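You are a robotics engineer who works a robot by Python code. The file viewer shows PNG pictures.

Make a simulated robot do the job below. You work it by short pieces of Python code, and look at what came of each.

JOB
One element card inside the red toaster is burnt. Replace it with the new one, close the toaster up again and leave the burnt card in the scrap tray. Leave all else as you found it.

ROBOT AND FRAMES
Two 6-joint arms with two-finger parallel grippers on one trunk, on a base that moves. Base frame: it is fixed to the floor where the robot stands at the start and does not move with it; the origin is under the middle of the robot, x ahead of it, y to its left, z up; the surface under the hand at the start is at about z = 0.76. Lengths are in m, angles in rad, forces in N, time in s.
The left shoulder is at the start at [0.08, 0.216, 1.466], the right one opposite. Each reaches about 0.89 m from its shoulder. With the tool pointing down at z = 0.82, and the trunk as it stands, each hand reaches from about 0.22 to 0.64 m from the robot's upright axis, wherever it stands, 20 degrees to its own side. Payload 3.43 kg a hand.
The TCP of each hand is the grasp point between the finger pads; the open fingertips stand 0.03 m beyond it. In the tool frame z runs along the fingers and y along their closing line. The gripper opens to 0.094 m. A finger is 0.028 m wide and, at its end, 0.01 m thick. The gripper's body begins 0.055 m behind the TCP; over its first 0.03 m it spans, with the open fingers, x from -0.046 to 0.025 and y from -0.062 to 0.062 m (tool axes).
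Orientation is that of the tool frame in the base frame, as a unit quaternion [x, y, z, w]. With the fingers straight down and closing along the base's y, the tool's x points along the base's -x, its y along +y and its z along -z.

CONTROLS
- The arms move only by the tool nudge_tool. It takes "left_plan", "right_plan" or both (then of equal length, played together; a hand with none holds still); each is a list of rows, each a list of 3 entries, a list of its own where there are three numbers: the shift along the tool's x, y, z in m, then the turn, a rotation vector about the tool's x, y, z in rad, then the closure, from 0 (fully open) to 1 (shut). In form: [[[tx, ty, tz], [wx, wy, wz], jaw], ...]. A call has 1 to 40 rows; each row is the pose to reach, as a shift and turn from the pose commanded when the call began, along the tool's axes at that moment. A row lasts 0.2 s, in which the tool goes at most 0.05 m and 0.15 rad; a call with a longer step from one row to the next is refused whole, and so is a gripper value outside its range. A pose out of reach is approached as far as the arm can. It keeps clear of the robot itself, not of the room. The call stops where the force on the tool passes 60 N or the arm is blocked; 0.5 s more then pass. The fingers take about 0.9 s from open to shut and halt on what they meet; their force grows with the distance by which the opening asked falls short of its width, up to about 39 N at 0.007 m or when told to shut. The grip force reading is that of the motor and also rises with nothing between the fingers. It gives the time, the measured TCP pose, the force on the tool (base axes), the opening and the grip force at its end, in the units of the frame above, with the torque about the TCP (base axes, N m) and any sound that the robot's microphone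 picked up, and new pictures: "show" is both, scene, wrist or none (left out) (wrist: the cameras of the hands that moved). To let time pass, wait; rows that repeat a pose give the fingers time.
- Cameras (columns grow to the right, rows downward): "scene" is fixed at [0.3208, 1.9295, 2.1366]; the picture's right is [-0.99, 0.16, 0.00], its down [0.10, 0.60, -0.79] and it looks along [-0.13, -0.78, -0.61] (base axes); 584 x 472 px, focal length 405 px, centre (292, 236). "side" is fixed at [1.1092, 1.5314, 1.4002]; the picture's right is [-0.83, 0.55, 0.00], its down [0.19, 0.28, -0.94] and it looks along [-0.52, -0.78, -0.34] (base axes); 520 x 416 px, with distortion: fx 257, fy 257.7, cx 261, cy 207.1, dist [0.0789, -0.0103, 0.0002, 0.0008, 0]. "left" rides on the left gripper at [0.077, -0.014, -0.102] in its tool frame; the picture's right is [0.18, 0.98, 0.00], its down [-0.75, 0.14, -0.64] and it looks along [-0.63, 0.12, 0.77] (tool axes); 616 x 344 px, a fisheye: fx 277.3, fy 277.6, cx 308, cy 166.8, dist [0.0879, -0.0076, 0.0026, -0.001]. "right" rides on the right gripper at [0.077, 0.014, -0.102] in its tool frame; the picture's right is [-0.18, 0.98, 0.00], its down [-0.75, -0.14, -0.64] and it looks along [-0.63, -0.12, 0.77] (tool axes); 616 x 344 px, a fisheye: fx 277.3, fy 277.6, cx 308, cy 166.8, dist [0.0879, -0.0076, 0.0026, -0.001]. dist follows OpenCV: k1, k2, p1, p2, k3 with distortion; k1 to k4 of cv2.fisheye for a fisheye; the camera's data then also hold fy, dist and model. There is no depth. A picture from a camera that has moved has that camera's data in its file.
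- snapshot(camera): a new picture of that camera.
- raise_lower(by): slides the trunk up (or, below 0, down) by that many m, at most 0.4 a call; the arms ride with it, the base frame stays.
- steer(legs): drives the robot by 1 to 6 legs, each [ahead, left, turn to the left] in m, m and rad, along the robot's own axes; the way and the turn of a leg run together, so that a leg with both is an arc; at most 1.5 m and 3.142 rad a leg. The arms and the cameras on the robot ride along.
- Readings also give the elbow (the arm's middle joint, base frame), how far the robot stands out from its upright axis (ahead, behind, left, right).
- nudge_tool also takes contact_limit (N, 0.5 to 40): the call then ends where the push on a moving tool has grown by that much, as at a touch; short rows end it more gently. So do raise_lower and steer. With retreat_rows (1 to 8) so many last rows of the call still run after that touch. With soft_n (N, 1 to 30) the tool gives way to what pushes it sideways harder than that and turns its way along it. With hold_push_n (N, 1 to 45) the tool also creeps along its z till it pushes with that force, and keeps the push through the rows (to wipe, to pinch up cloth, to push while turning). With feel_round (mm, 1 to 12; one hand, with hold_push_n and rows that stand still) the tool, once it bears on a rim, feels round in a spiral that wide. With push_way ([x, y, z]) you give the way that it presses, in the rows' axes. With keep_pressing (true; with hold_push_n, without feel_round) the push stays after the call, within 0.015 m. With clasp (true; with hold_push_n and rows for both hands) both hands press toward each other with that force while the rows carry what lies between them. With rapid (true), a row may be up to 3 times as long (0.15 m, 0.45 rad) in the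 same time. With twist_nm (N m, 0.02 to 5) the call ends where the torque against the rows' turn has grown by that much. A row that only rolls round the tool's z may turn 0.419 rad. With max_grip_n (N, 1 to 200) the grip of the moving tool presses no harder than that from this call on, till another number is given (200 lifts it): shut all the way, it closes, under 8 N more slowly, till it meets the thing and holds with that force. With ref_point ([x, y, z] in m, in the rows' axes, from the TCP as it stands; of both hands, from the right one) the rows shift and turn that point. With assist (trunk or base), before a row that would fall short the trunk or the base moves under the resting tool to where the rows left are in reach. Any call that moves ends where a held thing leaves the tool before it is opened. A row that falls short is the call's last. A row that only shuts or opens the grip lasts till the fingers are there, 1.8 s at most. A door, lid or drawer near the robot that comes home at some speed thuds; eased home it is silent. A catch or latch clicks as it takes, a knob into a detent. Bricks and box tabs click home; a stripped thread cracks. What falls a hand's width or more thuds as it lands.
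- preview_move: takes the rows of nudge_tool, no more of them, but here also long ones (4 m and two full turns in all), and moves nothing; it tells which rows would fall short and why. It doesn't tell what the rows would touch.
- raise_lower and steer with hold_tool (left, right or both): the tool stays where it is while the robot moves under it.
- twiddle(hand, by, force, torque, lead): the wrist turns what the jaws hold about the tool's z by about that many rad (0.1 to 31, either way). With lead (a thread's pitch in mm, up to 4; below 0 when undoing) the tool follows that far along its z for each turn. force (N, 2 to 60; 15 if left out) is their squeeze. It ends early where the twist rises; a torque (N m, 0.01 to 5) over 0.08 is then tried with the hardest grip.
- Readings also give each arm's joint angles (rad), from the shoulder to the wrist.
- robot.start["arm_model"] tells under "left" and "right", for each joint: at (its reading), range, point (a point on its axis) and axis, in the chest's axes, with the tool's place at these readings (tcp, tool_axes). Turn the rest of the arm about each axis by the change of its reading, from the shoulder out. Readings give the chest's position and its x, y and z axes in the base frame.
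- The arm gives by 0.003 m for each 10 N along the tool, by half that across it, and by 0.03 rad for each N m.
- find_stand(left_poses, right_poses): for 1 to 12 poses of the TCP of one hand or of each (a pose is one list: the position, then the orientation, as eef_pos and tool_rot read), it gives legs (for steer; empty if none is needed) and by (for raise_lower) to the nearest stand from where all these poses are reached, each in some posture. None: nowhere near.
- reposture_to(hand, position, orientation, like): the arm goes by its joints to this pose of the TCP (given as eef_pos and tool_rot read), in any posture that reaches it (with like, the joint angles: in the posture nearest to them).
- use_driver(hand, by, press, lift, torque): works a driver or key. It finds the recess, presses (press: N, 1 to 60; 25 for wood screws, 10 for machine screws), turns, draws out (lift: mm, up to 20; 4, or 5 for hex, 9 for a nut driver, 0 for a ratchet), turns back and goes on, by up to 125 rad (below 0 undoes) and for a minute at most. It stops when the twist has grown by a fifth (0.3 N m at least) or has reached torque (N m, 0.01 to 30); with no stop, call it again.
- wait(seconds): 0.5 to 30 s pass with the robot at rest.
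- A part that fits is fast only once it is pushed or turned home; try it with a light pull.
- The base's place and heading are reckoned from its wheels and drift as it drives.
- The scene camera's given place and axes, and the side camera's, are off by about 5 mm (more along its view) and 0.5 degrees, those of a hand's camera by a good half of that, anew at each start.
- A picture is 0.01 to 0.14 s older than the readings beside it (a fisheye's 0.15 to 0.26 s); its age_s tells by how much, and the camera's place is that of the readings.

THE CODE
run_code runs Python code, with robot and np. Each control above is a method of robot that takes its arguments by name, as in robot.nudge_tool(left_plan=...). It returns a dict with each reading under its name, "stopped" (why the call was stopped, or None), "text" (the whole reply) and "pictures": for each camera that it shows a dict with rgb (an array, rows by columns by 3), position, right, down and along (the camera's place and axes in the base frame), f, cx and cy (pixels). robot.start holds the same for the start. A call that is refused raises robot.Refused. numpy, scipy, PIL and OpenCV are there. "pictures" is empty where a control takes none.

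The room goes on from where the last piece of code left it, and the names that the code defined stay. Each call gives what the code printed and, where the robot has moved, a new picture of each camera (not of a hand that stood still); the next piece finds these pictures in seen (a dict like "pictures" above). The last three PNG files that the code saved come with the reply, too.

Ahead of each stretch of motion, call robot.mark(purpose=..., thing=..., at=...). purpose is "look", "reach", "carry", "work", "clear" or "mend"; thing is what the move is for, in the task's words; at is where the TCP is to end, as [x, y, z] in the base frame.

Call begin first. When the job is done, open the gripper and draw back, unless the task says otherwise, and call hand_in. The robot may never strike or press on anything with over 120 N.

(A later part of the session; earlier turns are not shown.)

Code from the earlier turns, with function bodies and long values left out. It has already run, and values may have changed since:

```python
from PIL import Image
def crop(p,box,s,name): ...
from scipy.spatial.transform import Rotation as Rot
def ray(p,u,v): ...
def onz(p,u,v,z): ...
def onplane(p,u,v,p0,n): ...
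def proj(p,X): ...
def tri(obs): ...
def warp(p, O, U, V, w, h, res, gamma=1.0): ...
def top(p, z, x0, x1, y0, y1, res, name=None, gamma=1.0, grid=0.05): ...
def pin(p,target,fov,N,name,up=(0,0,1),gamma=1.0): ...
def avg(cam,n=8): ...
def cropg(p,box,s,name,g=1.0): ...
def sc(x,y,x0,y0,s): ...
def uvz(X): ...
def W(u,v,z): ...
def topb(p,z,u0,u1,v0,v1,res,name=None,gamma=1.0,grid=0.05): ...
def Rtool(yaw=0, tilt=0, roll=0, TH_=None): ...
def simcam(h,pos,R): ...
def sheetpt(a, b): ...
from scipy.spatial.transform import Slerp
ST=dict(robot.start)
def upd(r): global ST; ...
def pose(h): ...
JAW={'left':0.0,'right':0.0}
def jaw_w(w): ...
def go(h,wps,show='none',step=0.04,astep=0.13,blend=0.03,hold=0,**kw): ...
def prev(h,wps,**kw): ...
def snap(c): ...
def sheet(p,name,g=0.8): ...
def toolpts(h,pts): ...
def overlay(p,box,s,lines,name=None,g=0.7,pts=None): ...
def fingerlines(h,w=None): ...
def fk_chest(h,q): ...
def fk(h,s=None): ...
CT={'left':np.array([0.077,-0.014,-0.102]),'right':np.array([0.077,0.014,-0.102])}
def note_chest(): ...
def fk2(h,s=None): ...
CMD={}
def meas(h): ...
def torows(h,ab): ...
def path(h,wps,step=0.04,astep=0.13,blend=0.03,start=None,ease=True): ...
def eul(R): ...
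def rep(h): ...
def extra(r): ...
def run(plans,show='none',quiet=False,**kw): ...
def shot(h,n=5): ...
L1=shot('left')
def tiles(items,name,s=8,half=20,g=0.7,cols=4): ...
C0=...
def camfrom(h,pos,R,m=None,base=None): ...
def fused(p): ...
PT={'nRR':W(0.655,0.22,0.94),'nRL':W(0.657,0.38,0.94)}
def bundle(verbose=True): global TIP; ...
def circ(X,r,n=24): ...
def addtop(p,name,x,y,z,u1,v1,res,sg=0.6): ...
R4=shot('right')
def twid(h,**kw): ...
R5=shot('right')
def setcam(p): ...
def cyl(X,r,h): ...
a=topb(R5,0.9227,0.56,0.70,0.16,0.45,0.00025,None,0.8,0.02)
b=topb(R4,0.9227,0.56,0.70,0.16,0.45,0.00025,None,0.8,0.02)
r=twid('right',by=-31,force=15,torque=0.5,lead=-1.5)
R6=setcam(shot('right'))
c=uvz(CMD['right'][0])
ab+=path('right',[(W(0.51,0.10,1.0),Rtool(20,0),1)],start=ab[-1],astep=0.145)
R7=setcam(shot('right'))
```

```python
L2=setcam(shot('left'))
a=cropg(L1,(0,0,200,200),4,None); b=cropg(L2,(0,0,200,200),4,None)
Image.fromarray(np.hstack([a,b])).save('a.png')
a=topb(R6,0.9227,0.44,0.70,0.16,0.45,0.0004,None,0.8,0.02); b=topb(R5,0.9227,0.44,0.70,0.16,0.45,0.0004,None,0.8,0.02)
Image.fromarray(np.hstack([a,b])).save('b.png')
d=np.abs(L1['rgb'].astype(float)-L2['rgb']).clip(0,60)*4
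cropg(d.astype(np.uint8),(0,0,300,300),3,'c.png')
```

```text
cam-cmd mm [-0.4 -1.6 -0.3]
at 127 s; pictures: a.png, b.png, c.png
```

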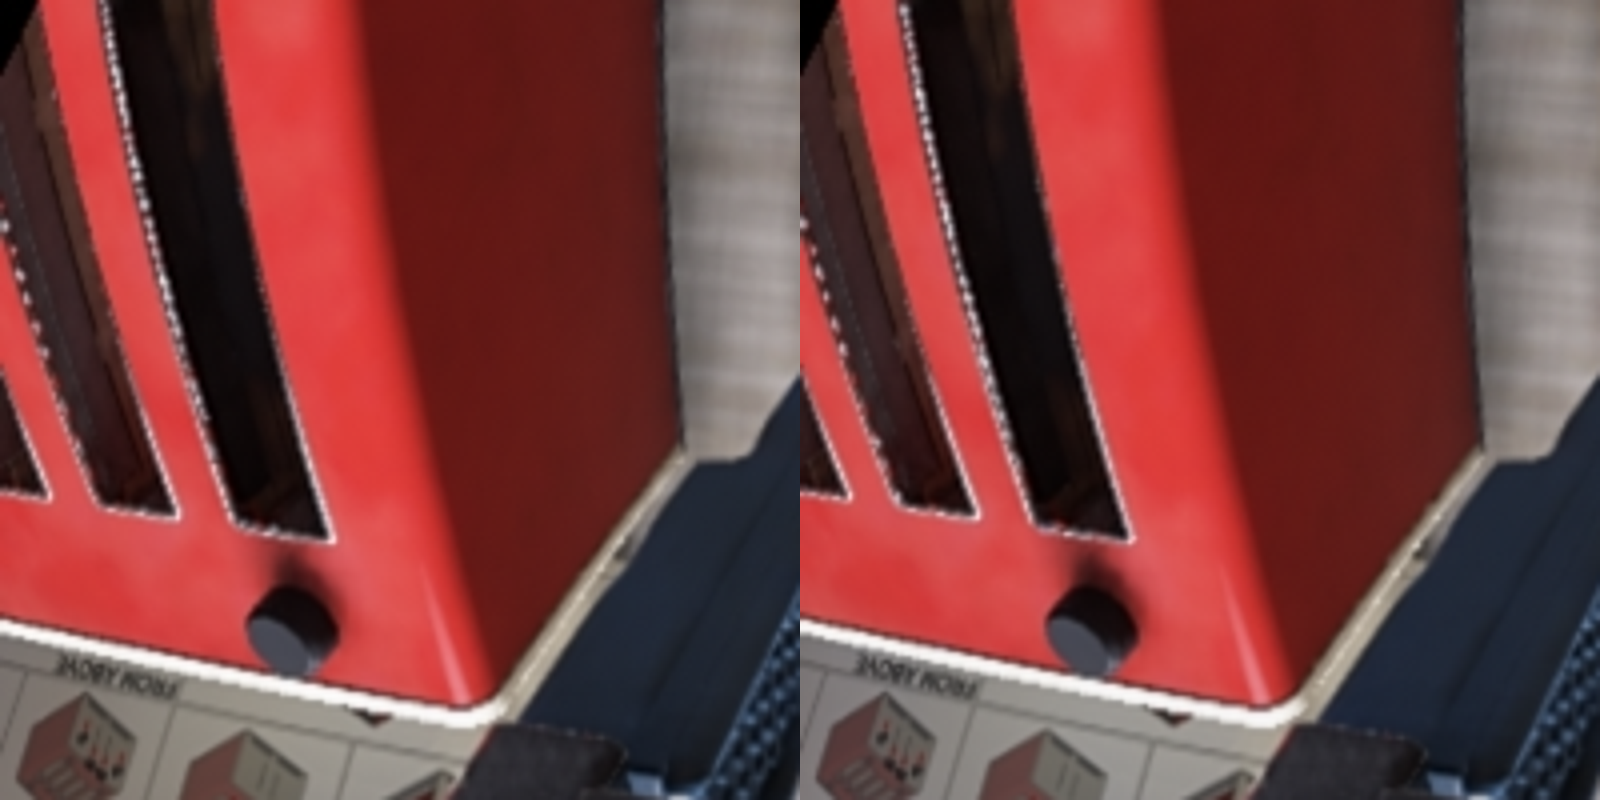

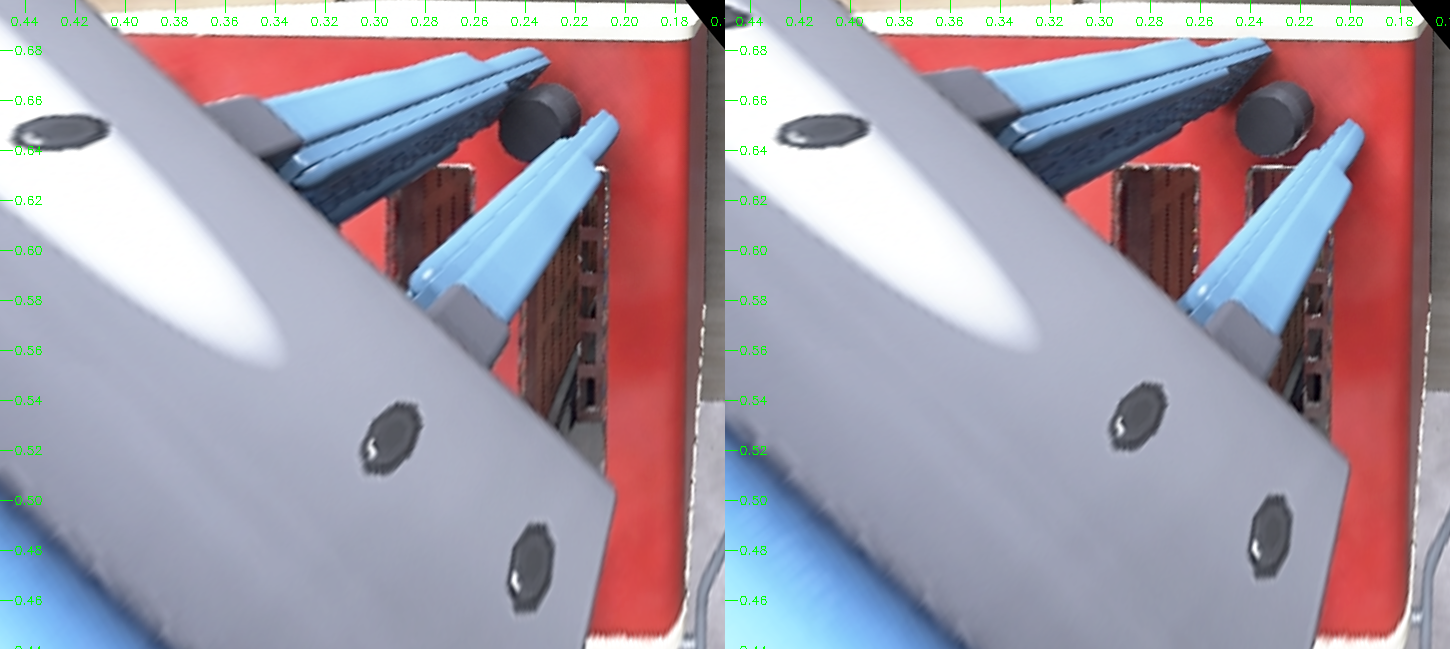

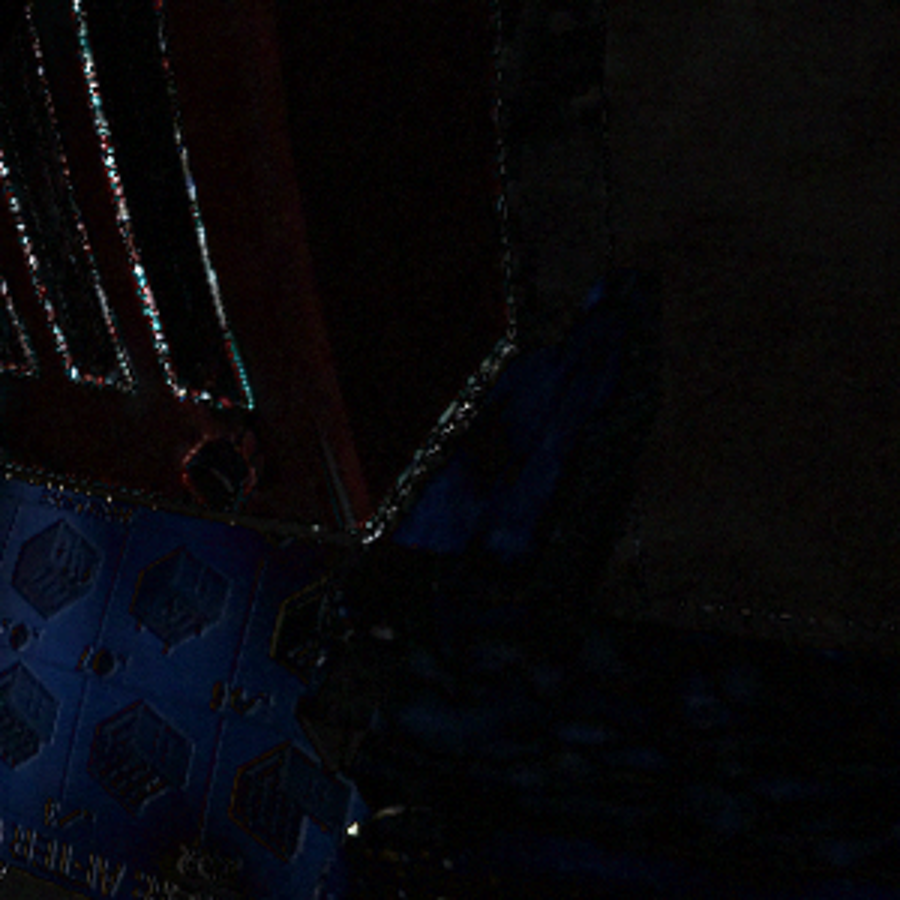

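```python
R7b=setcam(shot('right'))
print(R7['age_s'],R7b['age_s'],np.abs(R7['rgb'].astype(float)-R7b['rgb']).mean(),np.abs(seen['right']['rgb'].astype(float)-R7b['rgb']).mean() if 'right' in seen else None)
topb(R7b,0.9227,0.42,0.72,0.14,0.46,0.0003,'a.png',0.8,0.02)
print(eul(R7b['raw'][1]@C0['right'].T),eul(R7['raw'][1]@C0['right'].T))
```

```text
cam-cmd mm [-3.   0.1 -1.5]
0.192 0.192 0.6969272249068761 2.319893285009564
[20.04  0.18  0.17] [20.04  0.18  0.17]
at 127 s; pictures: a.png
```

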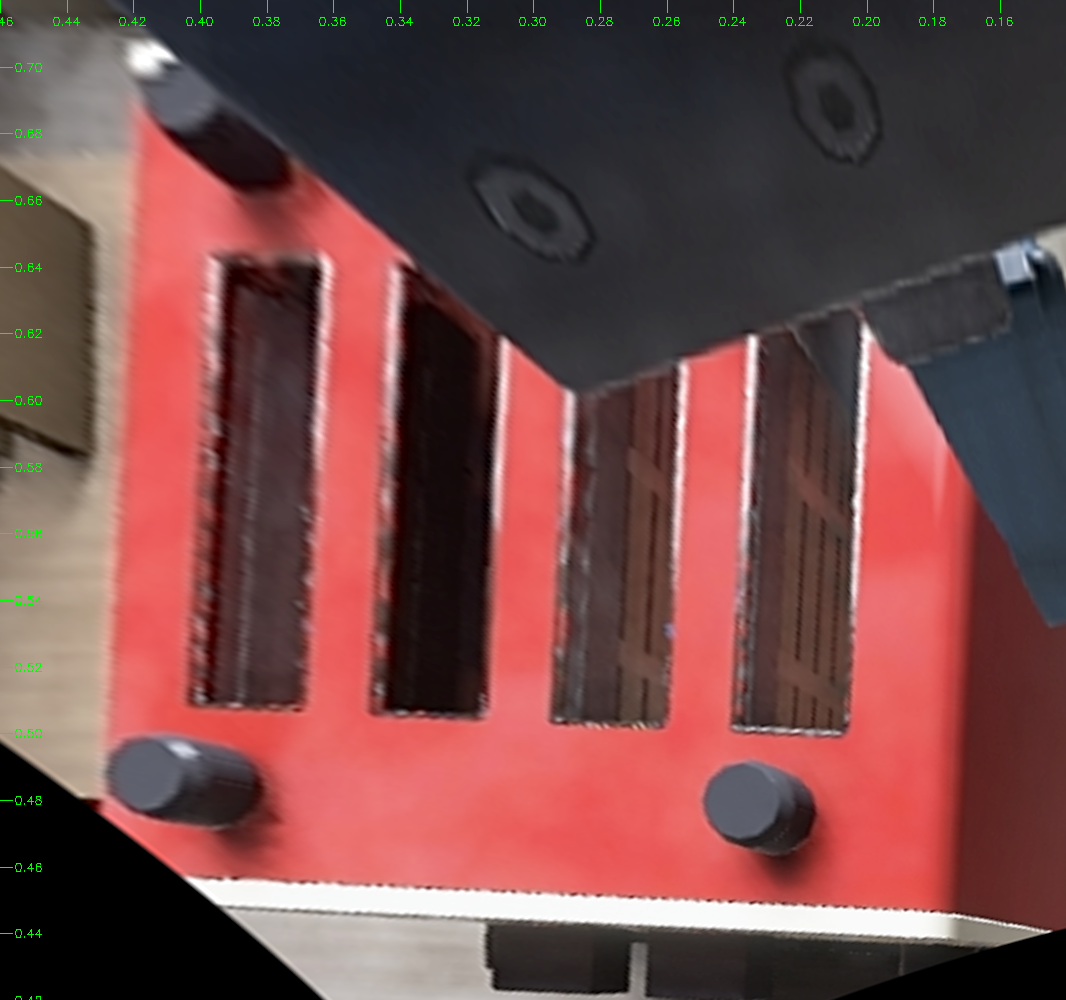

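```python
PARK=[(0.53,0.075),(0.49,0.075),(0.45,0.075),(0.41,0.075)]
robot.mark(purpose='carry',thing='rear right thumb nut to the free bench right of the toaster',at=W(*PARK[0],0.79).tolist())
go('right',[(W(0.525,0.075,0.94),Rtool(0,0),1),(W(*PARK[0],0.812),Rtool(0,0),1)],max_grip_n=15)
go('right',[(W(*PARK[0],0.778),Rtool(0,0),1)],step=0.005,contact_limit=3)
R8=setcam(shot('right'))
cropg(R8,(230,60,390,200),6,'a.png',0.6)
```

```text
t 129.1 stopped: None
right cmd [0.53  0.075 0.812] [-0. -0.  0.] | eef-cmd mm [-0.9  1.6 -1.4] [-0.23 -0.04 -0.25] | fk-cmd [-0.1  2.2 -0.3] [-0.01 -0.02 -0.31]
    F [-1.   0.7  0. ] M [ 0.01 -0.06 -0.02] w 0.0239 g 14.7 q [0.431, 0.353, 0.0, 0.942, -0.005, -1.293, -0.428] chest z 1.4659
  (cmd reset to measured)
t 130.9 stopped: stopped in row 7 (right hand): the force on the tool changed by as much as was asked; the commanded pose now lies on the row's line, as far along as the tool got
   stopped in row 7 (right hand): the force on the tool changed by as much as was asked; the commanded pose now lies on the row's line, as far along as the tool got
right cmd [0.5291 0.0766 0.7911] [-0.03 -0.02 -0.28] | eef-cmd mm [-0.7 -0.7 -0.4] [-0.08 -0.04 -0.25] | fk-cmd [0.7 0.7 0.4] [ 0.02 -0.01 -0.3 ]
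    F [-0.2 -0.   1.2] M [-0.02  0.04  0.  ] w 0.0239 g 14.7 q [0.431, 0.391, 0.0, 0.812, -0.005, -1.201, -0.428] chest z 1.4659
   cam-cmd mm [-2.8  0.3 -1.2]
at 131 s; pictures: scene, right, side, a.png
```

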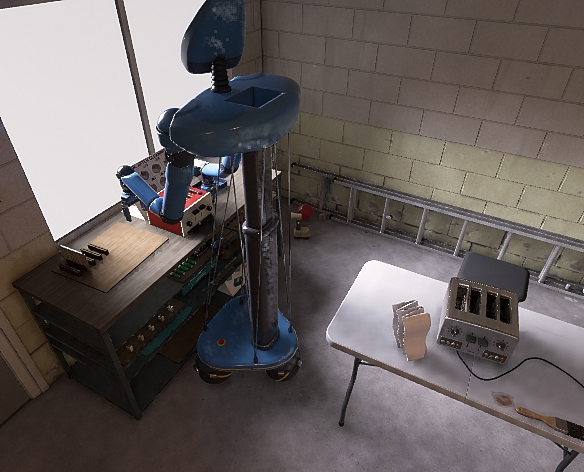

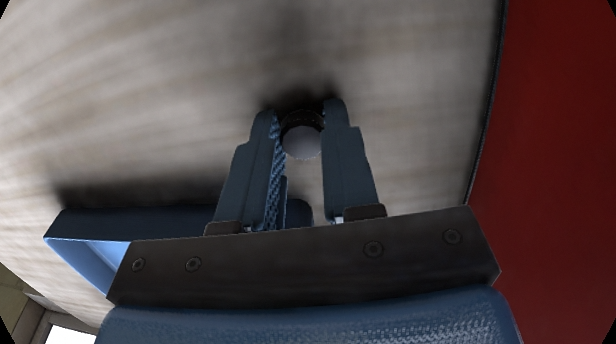

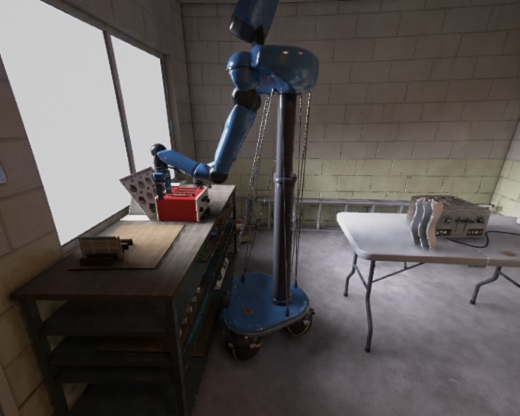

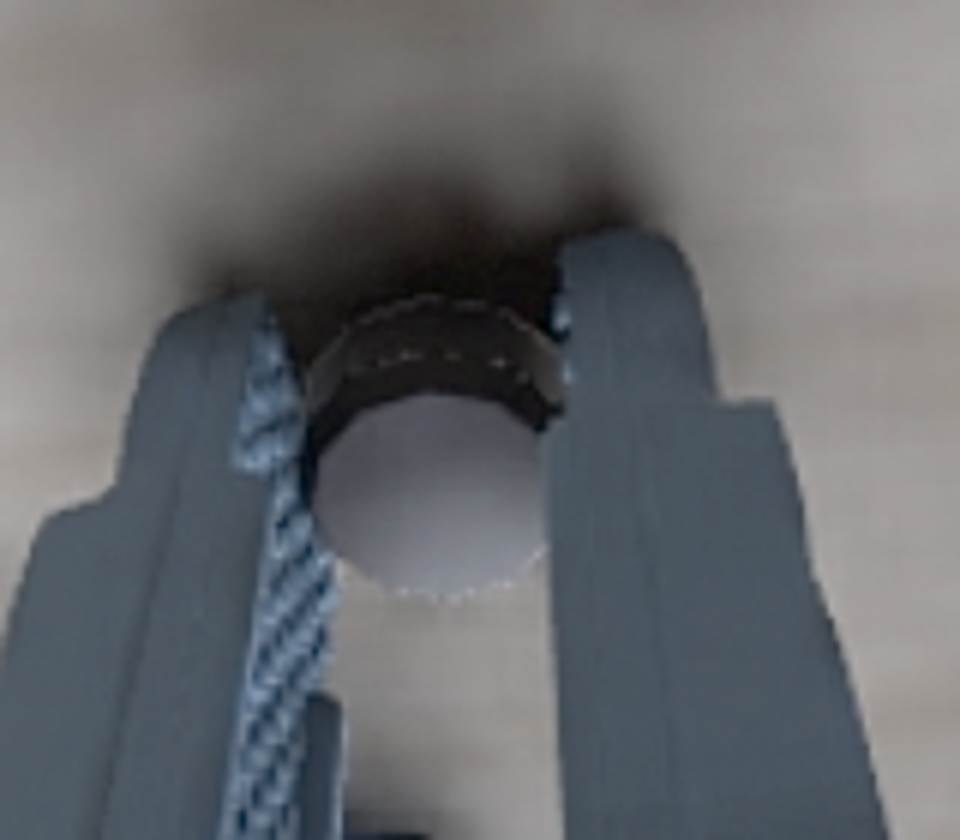

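```python
def onpath(h,ab,p0):
    m,M=meas(h); pts=[p0]+[(a[0],a[1]) for a in ab]; best=None
    for a,b in zip(pts[:-1],pts[1:]):
        d=b[0]-a[0]; L2_=d@d
        if L2_<1e-12: continue
        t=np.clip((m-a[0])@d/L2_,0,1); q=a[0]+t*d; e=np.linalg.norm(q-m)
        if best is None or e<best[0]: best=(e,q,Slerp([0,1],Rot.from_matrix([a[1],b[1]]))(t).as_matrix())
    return (best[1],best[2]) if best else (m,M)
def run(plans,show='none',quiet=False,**kw):
    n=max(len(v) for v in plans.values()); a={}
    for h,ab in plans.items():
        ab=list(ab)+[ab[-1]]*(n-len(ab)); a[h+'_plan']=torows(h,ab)
    r=upd(robot.nudge_tool(show=show,**a,**kw)); note_chest()
    for h,ab in plans.items():
        JAW[h]=ab[-1][2]
        special=any(k in kw for k in ('soft_n','hold_push_n','retreat_rows'))
        if r['stopped'] is None and not special: CMD[h]=(ab[-1][0].copy(),ab[-1][1].copy())
        elif not special and "on the row's line" in r['stopped']: CMD[h]=onpath(h,ab,CMD[h])
        else: CMD[h]=meas(h); print('  (cmd reset to measured)')
    if not quiet:
        extra(r)
        for h in plans: rep(h)
    return r
def extra(r):
    print('t',r['time'],'stopped:',r['stopped'])
    for l in r['text'].split('\n'):
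        if not any(l.startswith(k) for k in ['time','left_','right_','trunk travel','robot x','stands','chest','stopped']) and 'joints allow' not in l: print('  ',l)
def pv(h,ab):
    r=robot.preview_move(**{h+'_plan':torows(h,ab)}); print('preview',len(ab),r['text'][:600]); return 'every row is in reach' in r['text']
CMD['right']=(W(0.53,0.075,0.7911),Rtool(0,0))
def seq(h,segs):
    ab=[]; 
    for wps,kw in segs:
        ab+=path(h,wps,start=ab[-1] if ab else None,**kw)
    return ab
jo=jaw_w(0.040)
c=CMD['right']
ab=[(c[0],c[1],jo)]
ab+=path('right',[(W(0.528,0.075,0.85),Rtool(0,0),jo),(W(0.51,0.09,0.975),Rtool(-15,0),jo),(W(0.477,0.2258,0.98),Rtool(-50,0),jaw_w(0.045))],start=ab[-1])
ab.append(ab[-1])
if pv('right',ab):
    robot.mark(purpose='reach',thing='front right thumb nut of the toaster cover',at=W(0.477,0.2258,0.952).tolist())
    run({'right':ab})
    R9=setcam(shot('right'))
    topb(R9,0.9379,0.44,0.52,0.185,0.265,0.0001,'a.png',0.6,0.01)
```

```text
preview 13 every row is in reach
t 134.3 stopped: None
right cmd [0.477  0.2258 0.98  ] [-50.  -0.   0.] | eef-cmd mm [-2.2  1.1 -0.8] [-50.1    0.09   0.24] | fk-cmd [-1.9  1.6 -0.5] [-50.15   0.28   0.11]
    F [ 0.   0.3 -0.1] M [-0.02 -0.    0.01] w 0.0451 g 0.0 q [0.113, 0.038, 0.0, 1.899, -0.002, -1.932, 0.763] chest z 1.4659
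   cam-cmd mm [-2.2  1.  -0.5]
at 134 s; pictures: scene, right, side, a.png
```

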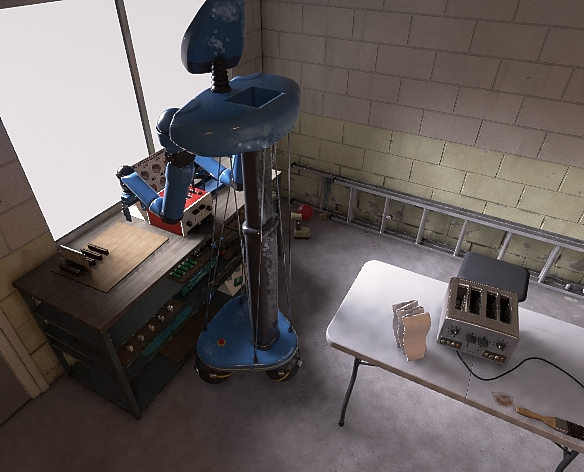

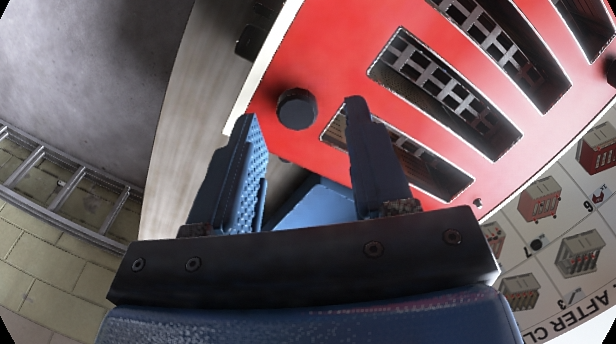

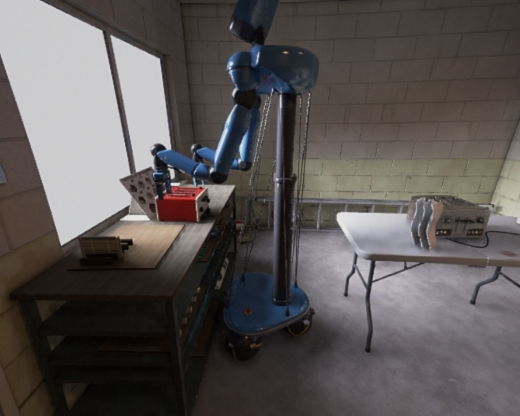

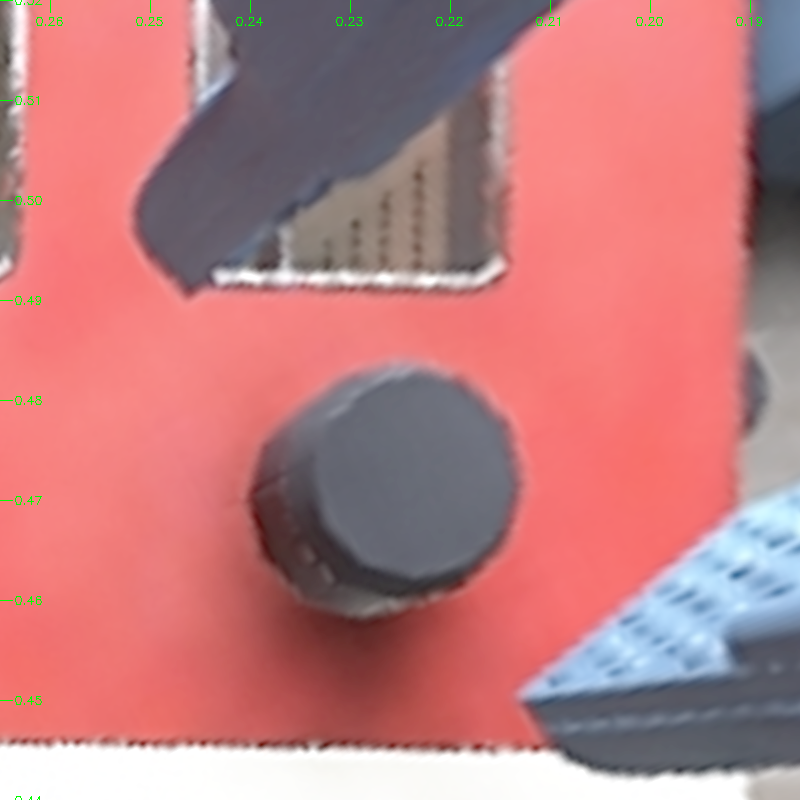

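```python
addtop(R9,'nFR',417,473,0.9379,0.52,0.265,0.0001,0.5)
def resync(p,wgt=1.0):
    h=p['hand']; f,F=fk2(h); e,E=p['eef']; Rr=p['raw'][1]@C0[h].T
    R=Rot.from_matrix([F,E,Rr]).mean(weights=[2,1,1]).as_matrix(); r=p['raw'][0]-R@CT[h]
    m=(2*f+e+r)/4; c,C=CMD[h]
    CMD[h]=(c+wgt*(m-c),C); p['cmd']=(CMD[h][0].copy(),C.copy()); print('resync',(uvz(m-c)*1000).round(1))
resync(R9,0.9)
s=bundle(False); n=uvz(PT['nFR']); print(n, uvz(PT['nRR']))
def unscrew(n,name):
    go('right',[(W(n[0],n[1],0.9525),Rtool(-50,0),jaw_w(0.034))],contact_limit=8,step=0.015)
    if ST['stopped']: return
    robot.mark(purpose='work',thing=name+': unscrew',at=W(n[0],n[1],0.96).tolist())
    for i in range(3):
        r=twid('right',by=-31,force=15,torque=0.5,lead=-1.5)
        if r['stopped']: break
    return r
r=unscrew(n,'front right thumb nut')
R10=setcam(shot('right'))
topb(R9,0.9227,0.42,0.72,0.14,0.46,0.0003,'a.png',0.8,0.02)
```

```text
resync [-2.   1.2 -0.5]
[0.4723 0.2236 0.9379] [0.6578 0.2229 0.9379]
t 136.0 stopped: None
right cmd [0.4723 0.2236 0.9525] [-50.  -0.   0.] | eef-cmd mm [ 0.7 -0.1 -0.8] [-50.18   0.16  -0.  ] | fk-cmd [1.2 0.3 0.3] [-50.22   0.09   0.07]
    F [-0.7  0.3  0. ] M [ 0.03 -0.02 -0.01] w 0.0341 g 0.1 q [0.124, 0.021, 0.0, 1.833, 0.0, -1.852, 0.754] chest z 1.4659
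t 198.3 stopped: None
   fingers rolled: -15.882
   strokes: 6
right cmd [0.4723 0.2257 0.9554] [140.1    0.51   0.23] | eef-cmd mm [-0.5 -0.1 -0.1] [140.06   0.52   0.26] | fk-cmd [0.5 0.1 0.1] [140.15   0.49   0.2 ]
    F [ 0.6 -0.3 -0.9] M [-0.03 -0.02  0.02] w 0.0382 g 0.0 q [0.12, 0.026, 0.0, 1.836, 0.002, -1.871, -2.564] chest z 1.4659
['left_mean force', 'right_mean force', 'fingers rolled', 'strokes']
t 241.0 stopped: it has come off its thread and is still held
   fingers rolled: -9.425
   strokes: 4
right cmd [0.472  0.2249 0.9629] [139.83   0.54   0.57] | eef-cmd mm [-0.3 -0.3 -0.4] [139.82   0.56   0.59] | fk-cmd [0.3 0.3 0.4] [139.83   0.53   0.55]
    F [ 0.1 -0.2 -0.8] M [ 0.04  0.   -0.03] w 0.0243 g 14.7 q [0.119, 0.031, 0.0, 1.855, -0.003, -1.899, -2.559] chest z 1.4659
['fingers rolled', 'strokes']
   cam-cmd mm [-0.  -2.6 -1.2]
at 241 s; pictures: scene, right, side, a.png
```

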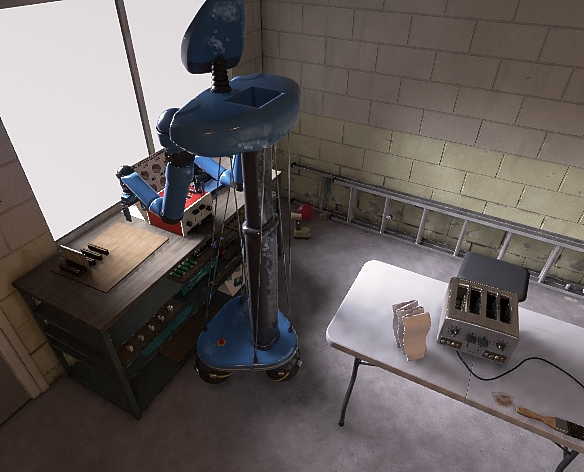

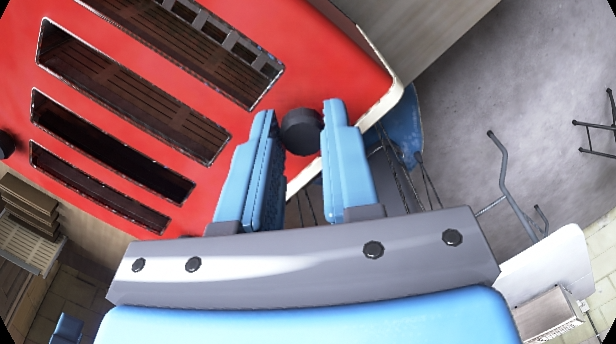

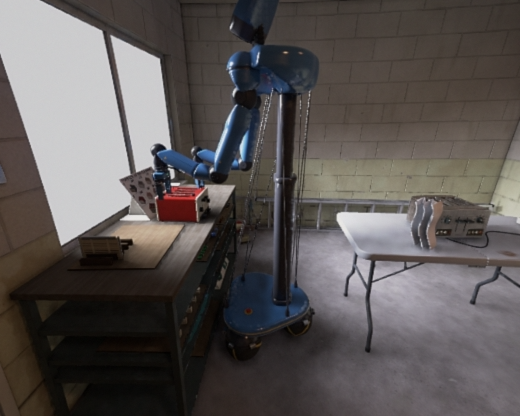

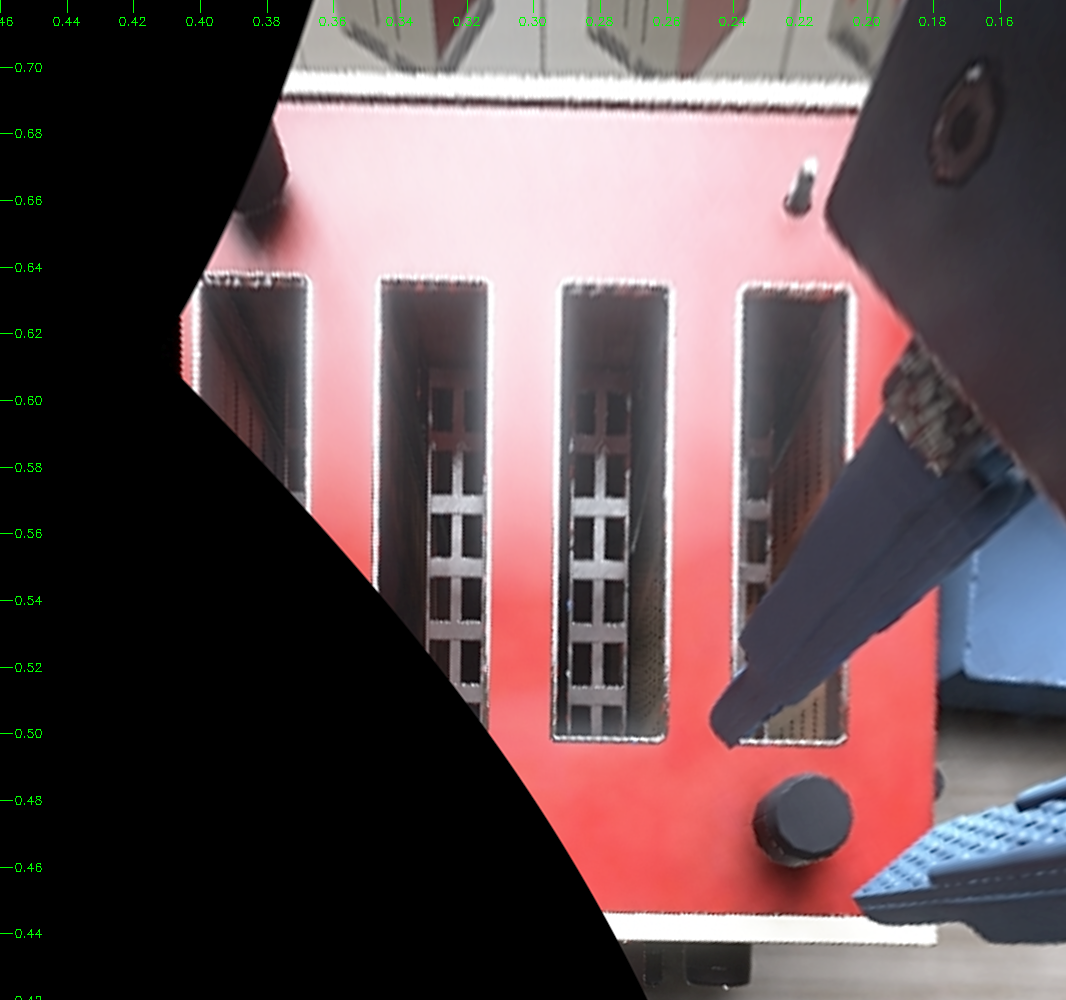

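```python
for n_,(x,y) in dict(s4RL=(737,282),s4RR=(857,284),s3RL=(557,278),s3RR=(676,280),s2RL=(374,274),s2RR=(494,276),s1RR=(314,273),s3FL=(551,742),s3FR=(668,743),s4FR=(849,746)).items(): addtop(R9,n_,x,y,0.9227,0.72,0.46,0.0003,0.8)
def park(i,name):
    JAW['right']=1.0
    robot.mark(purpose='carry',thing=name+' to the free bench right of the toaster',at=W(*PARK[i],0.791).tolist())
    c=uvz(CMD['right'][0]); y=eul(CMD['right'][1])[0]
    ab=path('right',[(W(c[0],c[1],0.98),Rtool(y,0),1)],step=0.02,ease=False)
    ab+=path('right',[(W(PARK[i][0],0.085,0.98),Rtool(35,0),1),(W(*PARK[i],0.90),Rtool(0,0),1),(W(*PARK[i],0.799),Rtool(0,0),1)],start=ab[-1],astep=0.145)
    if not pv('right',ab): return False
    run({'right':ab},max_grip_n=15)
    if ST['stopped']: return False
    go('right',[(W(*PARK[i],0.784),Rtool(0,0),1)],step=0.005,contact_limit=3)
    return True
def tonut(i,n,name):
    c=CMD['right']; ab=[(c[0],c[1],jo)]
    ab+=path('right',[(W(*PARK[i],0.85),Rtool(0,0),jo),(W(PARK[i][0],0.09,0.98),Rtool(-15,0),jo),(W(n[0],n[1],0.98),Rtool(-50,0),jaw_w(0.045))],start=ab[-1])
    ab.append(ab[-1])
    if not pv('right',ab): return None
    robot.mark(purpose='reach',thing=name,at=W(n[0],n[1],0.952).tolist())
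    run({'right':ab})
    p=shot('right'); resync(p,0.8); return setcam(p)
if park(1,'front right thumb nut'):
    R11=setcam(shot('right'))
    R12=tonut(1,(0.4748,0.3864),'front left thumb nut of the toaster cover')
    topb(R12,0.9379,0.435,0.515,0.345,0.425,0.0001,'a.png',0.6,0.01)
    cropg(R11,(200,60,420,260),4,'b.png',0.6)
```

```text
preview 22 every row is in reach
t 245.7 stopped: None
right cmd [0.49  0.075 0.799] [-0. -0.  0.] | eef-cmd mm [-1.1 -1.1  2.4] [0.14 0.11 0.04] | fk-cmd [0.1 1.1 1.9] [0.17 0.05 0.09]
    F [0.6 0.5 0.4] M [-0.02 -0.03 -0.01] w 0.0242 g 14.7 q [0.476, 0.243, 0.0, 1.068, 0.002, -1.311, -0.478] chest z 1.4659
t 247.0 stopped: stopped in row 4 (right hand): the force on the tool changed by as much as was asked; the commanded pose now lies on the row's line, as far along as the tool got
right cmd [0.49   0.075  0.7927] [-0. -0.  0.] | eef-cmd mm [ 0.1 -0.6 -0.8] [0.14 0.11 0.04] | fk-cmd [1.2 0.5 0.8] [0.28 0.1  0.07]
    F [ 1.5 -0.   0.7] M [-0.03 -0.03 -0.02] w 0.0242 g 15.0 q [0.476, 0.257, 0.0, 1.023, 0.002, -1.279, -0.48] chest z 1.4659
   cam-cmd mm [ 0.2 -2.4 -0.3]
preview 16 every row is in reach
t 251.0 stopped: None
right cmd [0.4748 0.3864 0.98  ] [-50.  -0.   0.] | eef-cmd mm [ 1.  -1.  -3.1] [-50.1    0.25   0.07] | fk-cmd [ 0.8  1.1 -1.3] [-49.88   0.15  -0.06]
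    F [ 0.7 -1.2 -0.1] M [ 0.02  0.04 -0.01] w 0.0443 g 0.1 q [-0.321, 0.087, 0.0, 1.838, -0.003, -1.925, 1.192] chest z 1.4659
   cam-cmd mm [ 0.8  0.1 -3.1]
resync [ 0.9  0.3 -2.1]
at 251 s; pictures: scene, right, side, a.png, b.png
```

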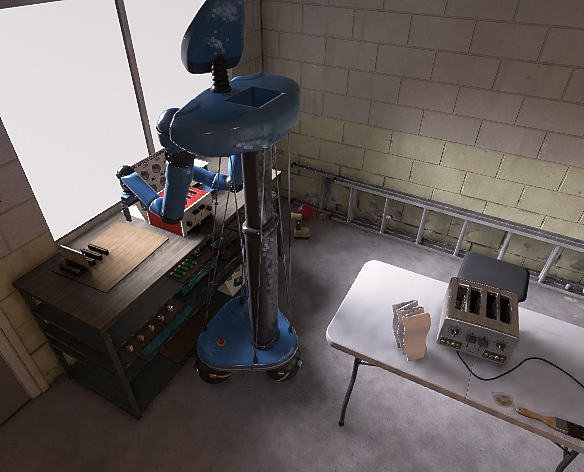

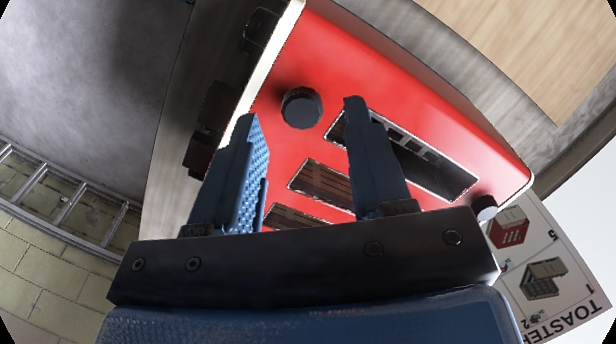

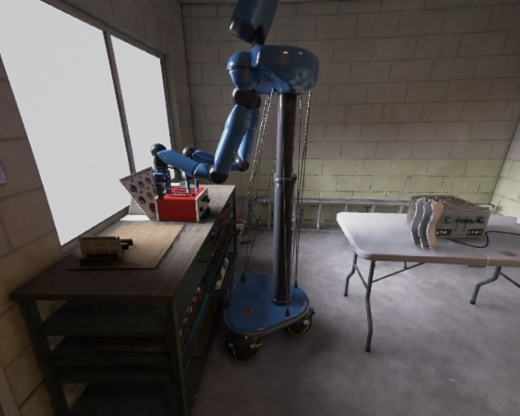

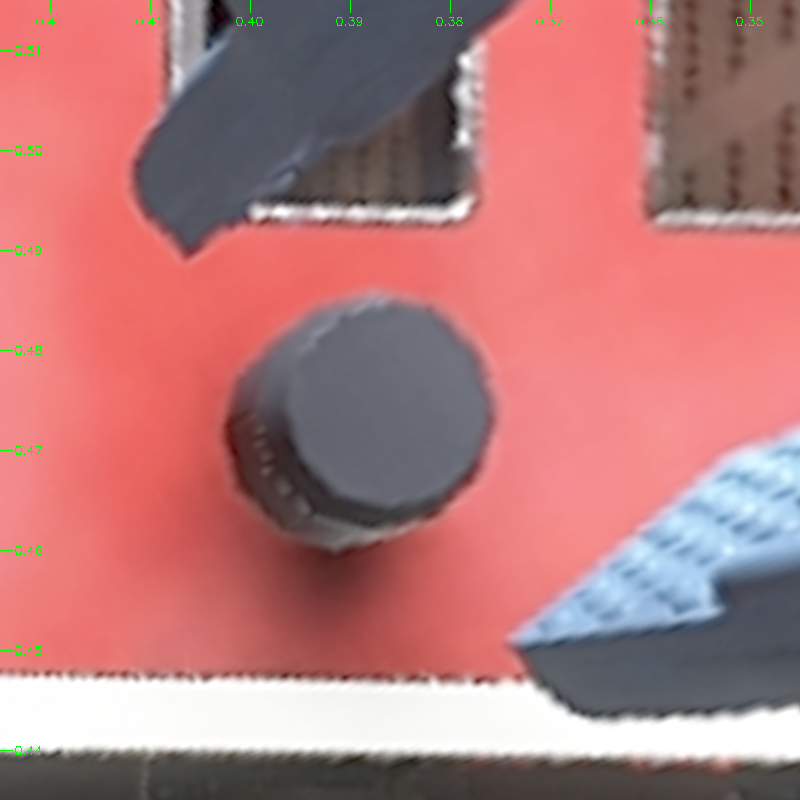

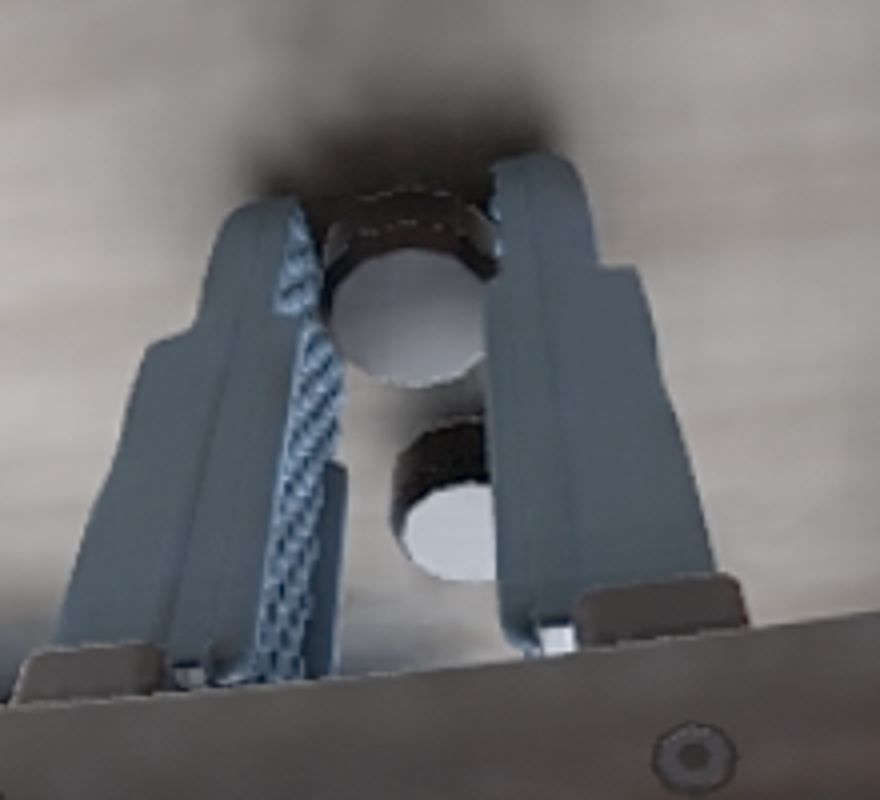

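```python
addtop(R12,'nFL',390,398,0.9379,0.515,0.425,0.0001,0.5)
s=bundle(); n=uvz(PT['nFL'])
r=unscrew(n,'front left thumb nut')
if r and r['stopped'] and 'come off' in r['stopped']:
    R13=setcam(shot('right'))
    if park(2,'front left thumb nut'):
        R14=setcam(shot('right'))
        R15=tonut(2,uvz(PT['nRL']),'rear left thumb nut of the toaster cover')
        topb(R15,0.9379,0.62,0.70,0.345,0.425,0.0001,'a.png',0.6,0.01)
```

```text
cost 11.6 n 192 tip [0.0135 0.0257]
left [ 1.2  1.  -0.9  1.9 -0.2  3.3]
right [-1.1  2.4  3.1 -0.4 -1.5 -0.4]
nFL [0.475  0.3863 0.9384] [0.6 0.9 2. ]
nFR [0.472  0.2245 0.9384] [0.6 0.8 2. ]
nRL [0.6599 0.3849 0.9383] [0.7 0.7 2. ]
nRR [0.6577 0.2228 0.9385] [0.5 0.8 2. ]
s1RL [0.6357 0.4029 0.9233] [0.7 0.8 2. ]
s1RR [0.6355 0.3666 0.9234] [0.7 0.7 2. ]
s2RL [0.6352 0.3486 0.9234] [0.7 0.7 2. ]
s2RR [0.6348 0.3128 0.9234] [0.6 0.7 2. ]
s3FL [0.4966 0.2954 0.9234] [0.7 0.7 2. ]
s3FR [0.4964 0.2605 0.9234] [0.6 0.8 2. ]
s3RL [0.6348 0.2943 0.9234] [0.6 0.7 2. ]
s3RR [0.6344 0.2588 0.9234] [0.5 0.6 2. ]
s4FR [0.4957 0.2065 0.9234] [0.7 1.  2. ]
s4RL [0.6341 0.2404 0.9233] [0.5 0.6 2. ]
s4RR [0.6338 0.2048 0.9233] [0.5 0.7 2. ]
big []
t 252.9 stopped: None
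right cmd [0.475  0.3863 0.9525] [-50.  -0.   0.] | eef-cmd mm [-0.4  0.3 -0.1] [-4.994e+01 -1.000e-02 -1.600e-01] | fk-cmd [0.4 0.3 0.5] [-49.98   0.11  -0.17]
    F [-0.1 -0.7  0.1] M [-0.   -0.01  0.05] w 0.0358 g 0.0 q [-0.319, 0.073, 0.0, 1.773, -0.003, -1.848, 1.192] chest z 1.4659
t 315.2 stopped: None
   fingers rolled: -16.406
   strokes: 6
right cmd [0.4743 0.387  0.9566] [ 1.7011e+02  2.7000e-01 -9.0000e-02] | eef-cmd mm [-0.  -0.1 -0.2] [ 1.7009e+02  3.0000e-01 -1.2000e-01] | fk-cmd [0.  0.1 0.2] [ 1.7013e+02  2.3000e-01 -6.0000e-02]
    F [-0.1 -0.3 -1.3] M [-0.02  0.02  0.02] w 0.0384 g 0.0 q [-0.318, 0.073, 0.0, 1.785, 0.003, -1.861, -2.649] chest z 1.4659
['left_mean force', 'right_mean force', 'fingers rolled', 'strokes']
t 357.9 stopped: it has come off its thread and is still held
   fingers rolled: -9.425
   strokes: 4
right cmd [0.4741 0.3879 0.9643] [170.44   0.54   0.48] | eef-cmd mm [-0.7 -0.1 -0.8] [170.45   0.54   0.48] | fk-cmd [0.7 0.1 0.8] [170.43   0.53   0.47]
    F [-0.7  0.2  0. ] M [0.   0.01 0.  ] w 0.024 g 14.7 q [-0.323, 0.084, 0.0, 1.798, -0.003, -1.894, -2.651] chest z 1.4659
['fingers rolled', 'strokes']
   cam-cmd mm [ 0.4 -2.  -0.8]
preview 26 every row is in reach
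t 363.5 stopped: None
right cmd [0.45  0.075 0.799] [-0. -0.  0.] | eef-cmd mm [ 0.1 -1.6  0.8] [ 0.25  0.07 -0.22] | fk-cmd [-0.9 -0.7  0.9] [ 0.15  0.   -0.33]
    F [0.5 0.1 0.1] M [0.02 0.   0.01] w 0.024 g 14.6 q [0.525, 0.129, 0.0, 1.218, -0.005, -1.344, -0.525] chest z 1.4659
t 364.8 stopped: stopped in row 4 (right hand): the force on the tool changed by as much as was asked; the commanded pose now lies on the row's line, as far along as the tool got
right cmd [0.45   0.075  0.7945] [-0. -0.  0.] | eef-cmd mm [-1.6 -0.4 -0.2] [ 0.25 -0.04 -0.25] | fk-cmd [-0.4 -0.1  0.2] [ 0.18  0.01 -0.21]
    F [0.3 0.4 0.2] M [0.02 0.   0.01] w 0.024 g 14.6 q [0.524, 0.136, 0.0, 1.192, -0.003, -1.326, -0.525] chest z 1.4659
   cam-cmd mm [-1.7 -1.1 -0.1]
preview 17 every row is in reach
t 368.9 stopped: None
right cmd [0.6599 0.3849 0.98  ] [-50.  -0.   0.] | eef-cmd mm [-1.7 -1.4  0.2] [-49.85  -0.08   0.08] | fk-cmd [ 0.1 -0.   1.3] [-49.83   0.18   0.1 ]
    F [ 0.2  0.3 -0.2] M [ 0.03 -0.02  0.01] w 0.0442 g 0.1 q [-0.211, 0.604, 0.0, 1.075, -0.002, -1.676, 1.082] chest z 1.4659
   cam-cmd mm [-1.5  0.6  0.2]
resync [-0.6 -0.2  0.8]
at 369 s; pictures: scene, right, side, a.png
```

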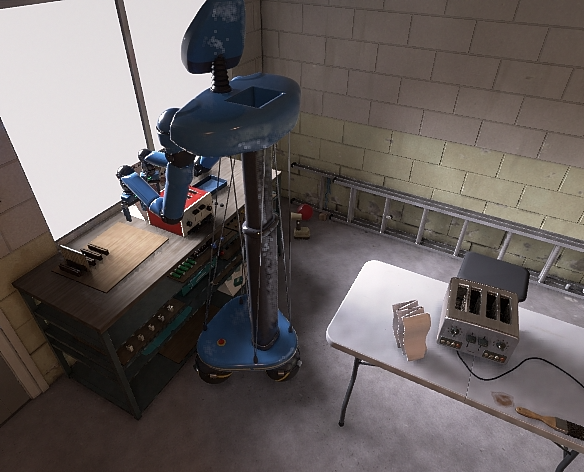

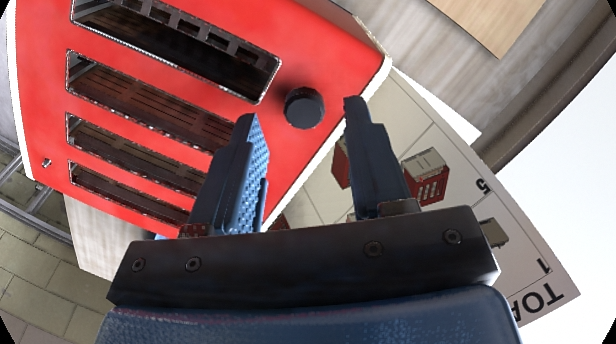

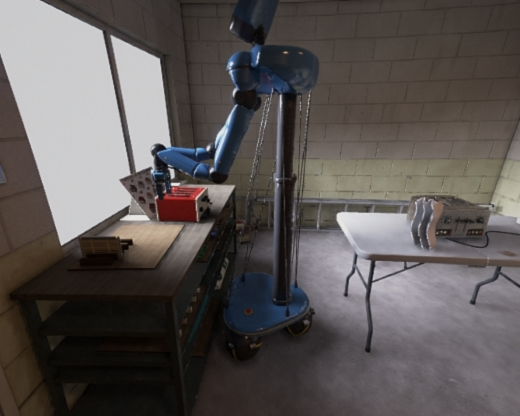

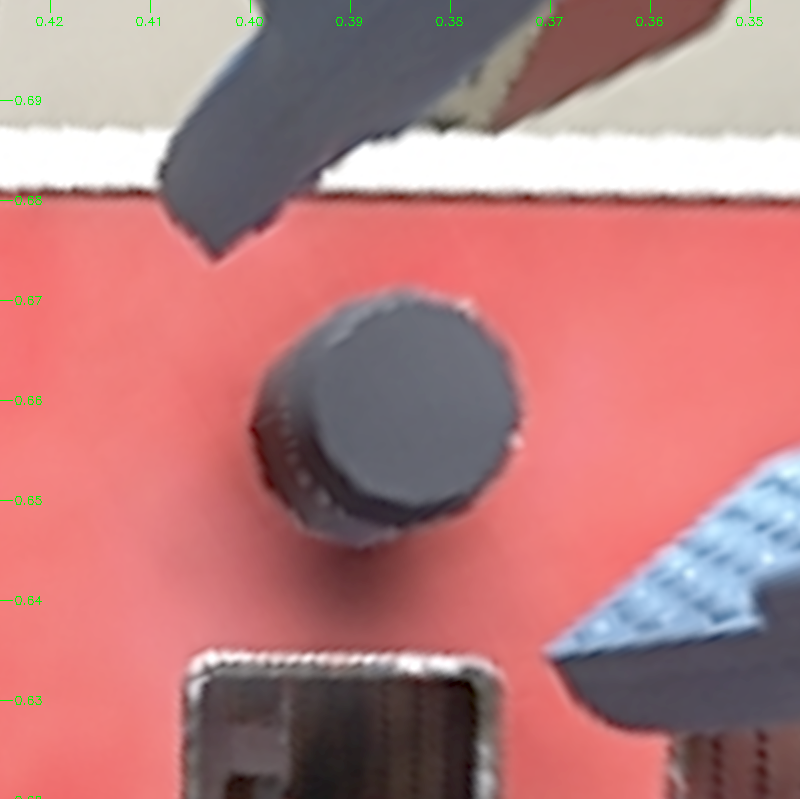

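```python
np.set_printoptions(suppress=True)
addtop(R15,'nRL',417,395,0.9379,0.70,0.425,0.0001,0.5)
s=bundle(False); n=uvz(PT['nRL']); print(n)
r=unscrew(n,'rear left thumb nut')
if r and r['stopped'] and 'come off' in r['stopped']:
    R16=setcam(shot('right'))
    if park(3,'rear left thumb nut'):
        R17=setcam(shot('right'))
        cropg(R17,(200,60,420,260),4,'b.png',0.6)
```

```text
[0.6599 0.3843 0.9389]
t 371.2 stopped: None
right cmd [0.6599 0.3843 0.9525] [-50.  -0.   0.] | eef-cmd mm [ 0.4 -0.8 -0.7] [-49.85  -0.16   0.01] | fk-cmd [ 0.5 -0.6  0.3] [-49.82   0.    -0.  ]
    F [ 0.6 -0.3  0.3] M [ 0.    0.03 -0.01] w 0.0357 g 0.1 q [-0.208, 0.613, 0.0, 0.97, 0.0, -1.583, 1.079] chest z 1.4659
t 434.0 stopped: None
   fingers rolled: -16.232
   strokes: 6
right cmd [0.6598 0.3853 0.9559] [159.3    0.44  -0.41] | eef-cmd mm [-0.4 -0.4 -0.3] [159.27   0.48  -0.39] | fk-cmd [0.4 0.4 0.3] [159.32   0.4   -0.42]
    F [0.  0.1 0.2] M [-0.01 -0.02  0.  ] w 0.0383 g 0.1 q [-0.208, 0.614, 0.0, 0.979, 0.01, -1.595, -2.571] chest z 1.4659
['left_mean force', 'right_mean force', 'fingers rolled', 'strokes']
t 478.0 stopped: it has come off its thread and is still held
   fingers rolled: -9.425
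   strokes: 4
right cmd [0.6601 0.3844 0.9646] [158.86   0.45   0.2 ] | eef-cmd mm [-0.6 -0.3 -1.1] [158.86   0.5    0.28] | fk-cmd [0.6 0.3 1.1] [158.86   0.4    0.13]
    F [ 0.4 -0.1  0.1] M [0.   0.01 0.03] w 0.0239 g 14.8 q [-0.209, 0.616, 0.0, 1.005, 0.002, -1.628, -2.562] chest z 1.4659
['fingers rolled', 'strokes']
   cam-cmd mm [-1.  -2.5 -0. ]
preview 24 every row is in reach
t 483.3 stopped: None
right cmd [0.41  0.075 0.799] [-0. -0.  0.] | eef-cmd mm [0.1 0.1 0.5] [0.03 0.33 0.11] | fk-cmd [ 0.6 -0.2  1. ] [0.16 0.28 0.01]
    F [-0.  -0.3  0.2] M [-0.02 -0.    0.02] w 0.0239 g 14.3 q [0.583, 0.03, 0.0, 1.339, 0.003, -1.365, -0.585] chest z 1.4659
t 484.5 stopped: stopped in row 4 (right hand): the force on the tool changed by as much as was asked; the commanded pose now lies on the row's line, as far along as the tool got
right cmd [0.41   0.075  0.7938] [-0. -0.  0.] | eef-cmd mm [-0.5 -0.6 -0.5] [0.14 0.15 0.29] | fk-cmd [0.1 0.1 0.5] [0.16 0.18 0.07]
    F [0.6 0.6 1.8] M [-0.02 -0.01  0.  ] w 0.0239 g 14.3 q [0.583, 0.035, 0.0, 1.314, 0.003, -1.347, -0.585] chest z 1.4659
   cam-cmd mm [-1.3 -0.9 -2.1]
at 485 s; pictures: scene, right, side, b.png
```

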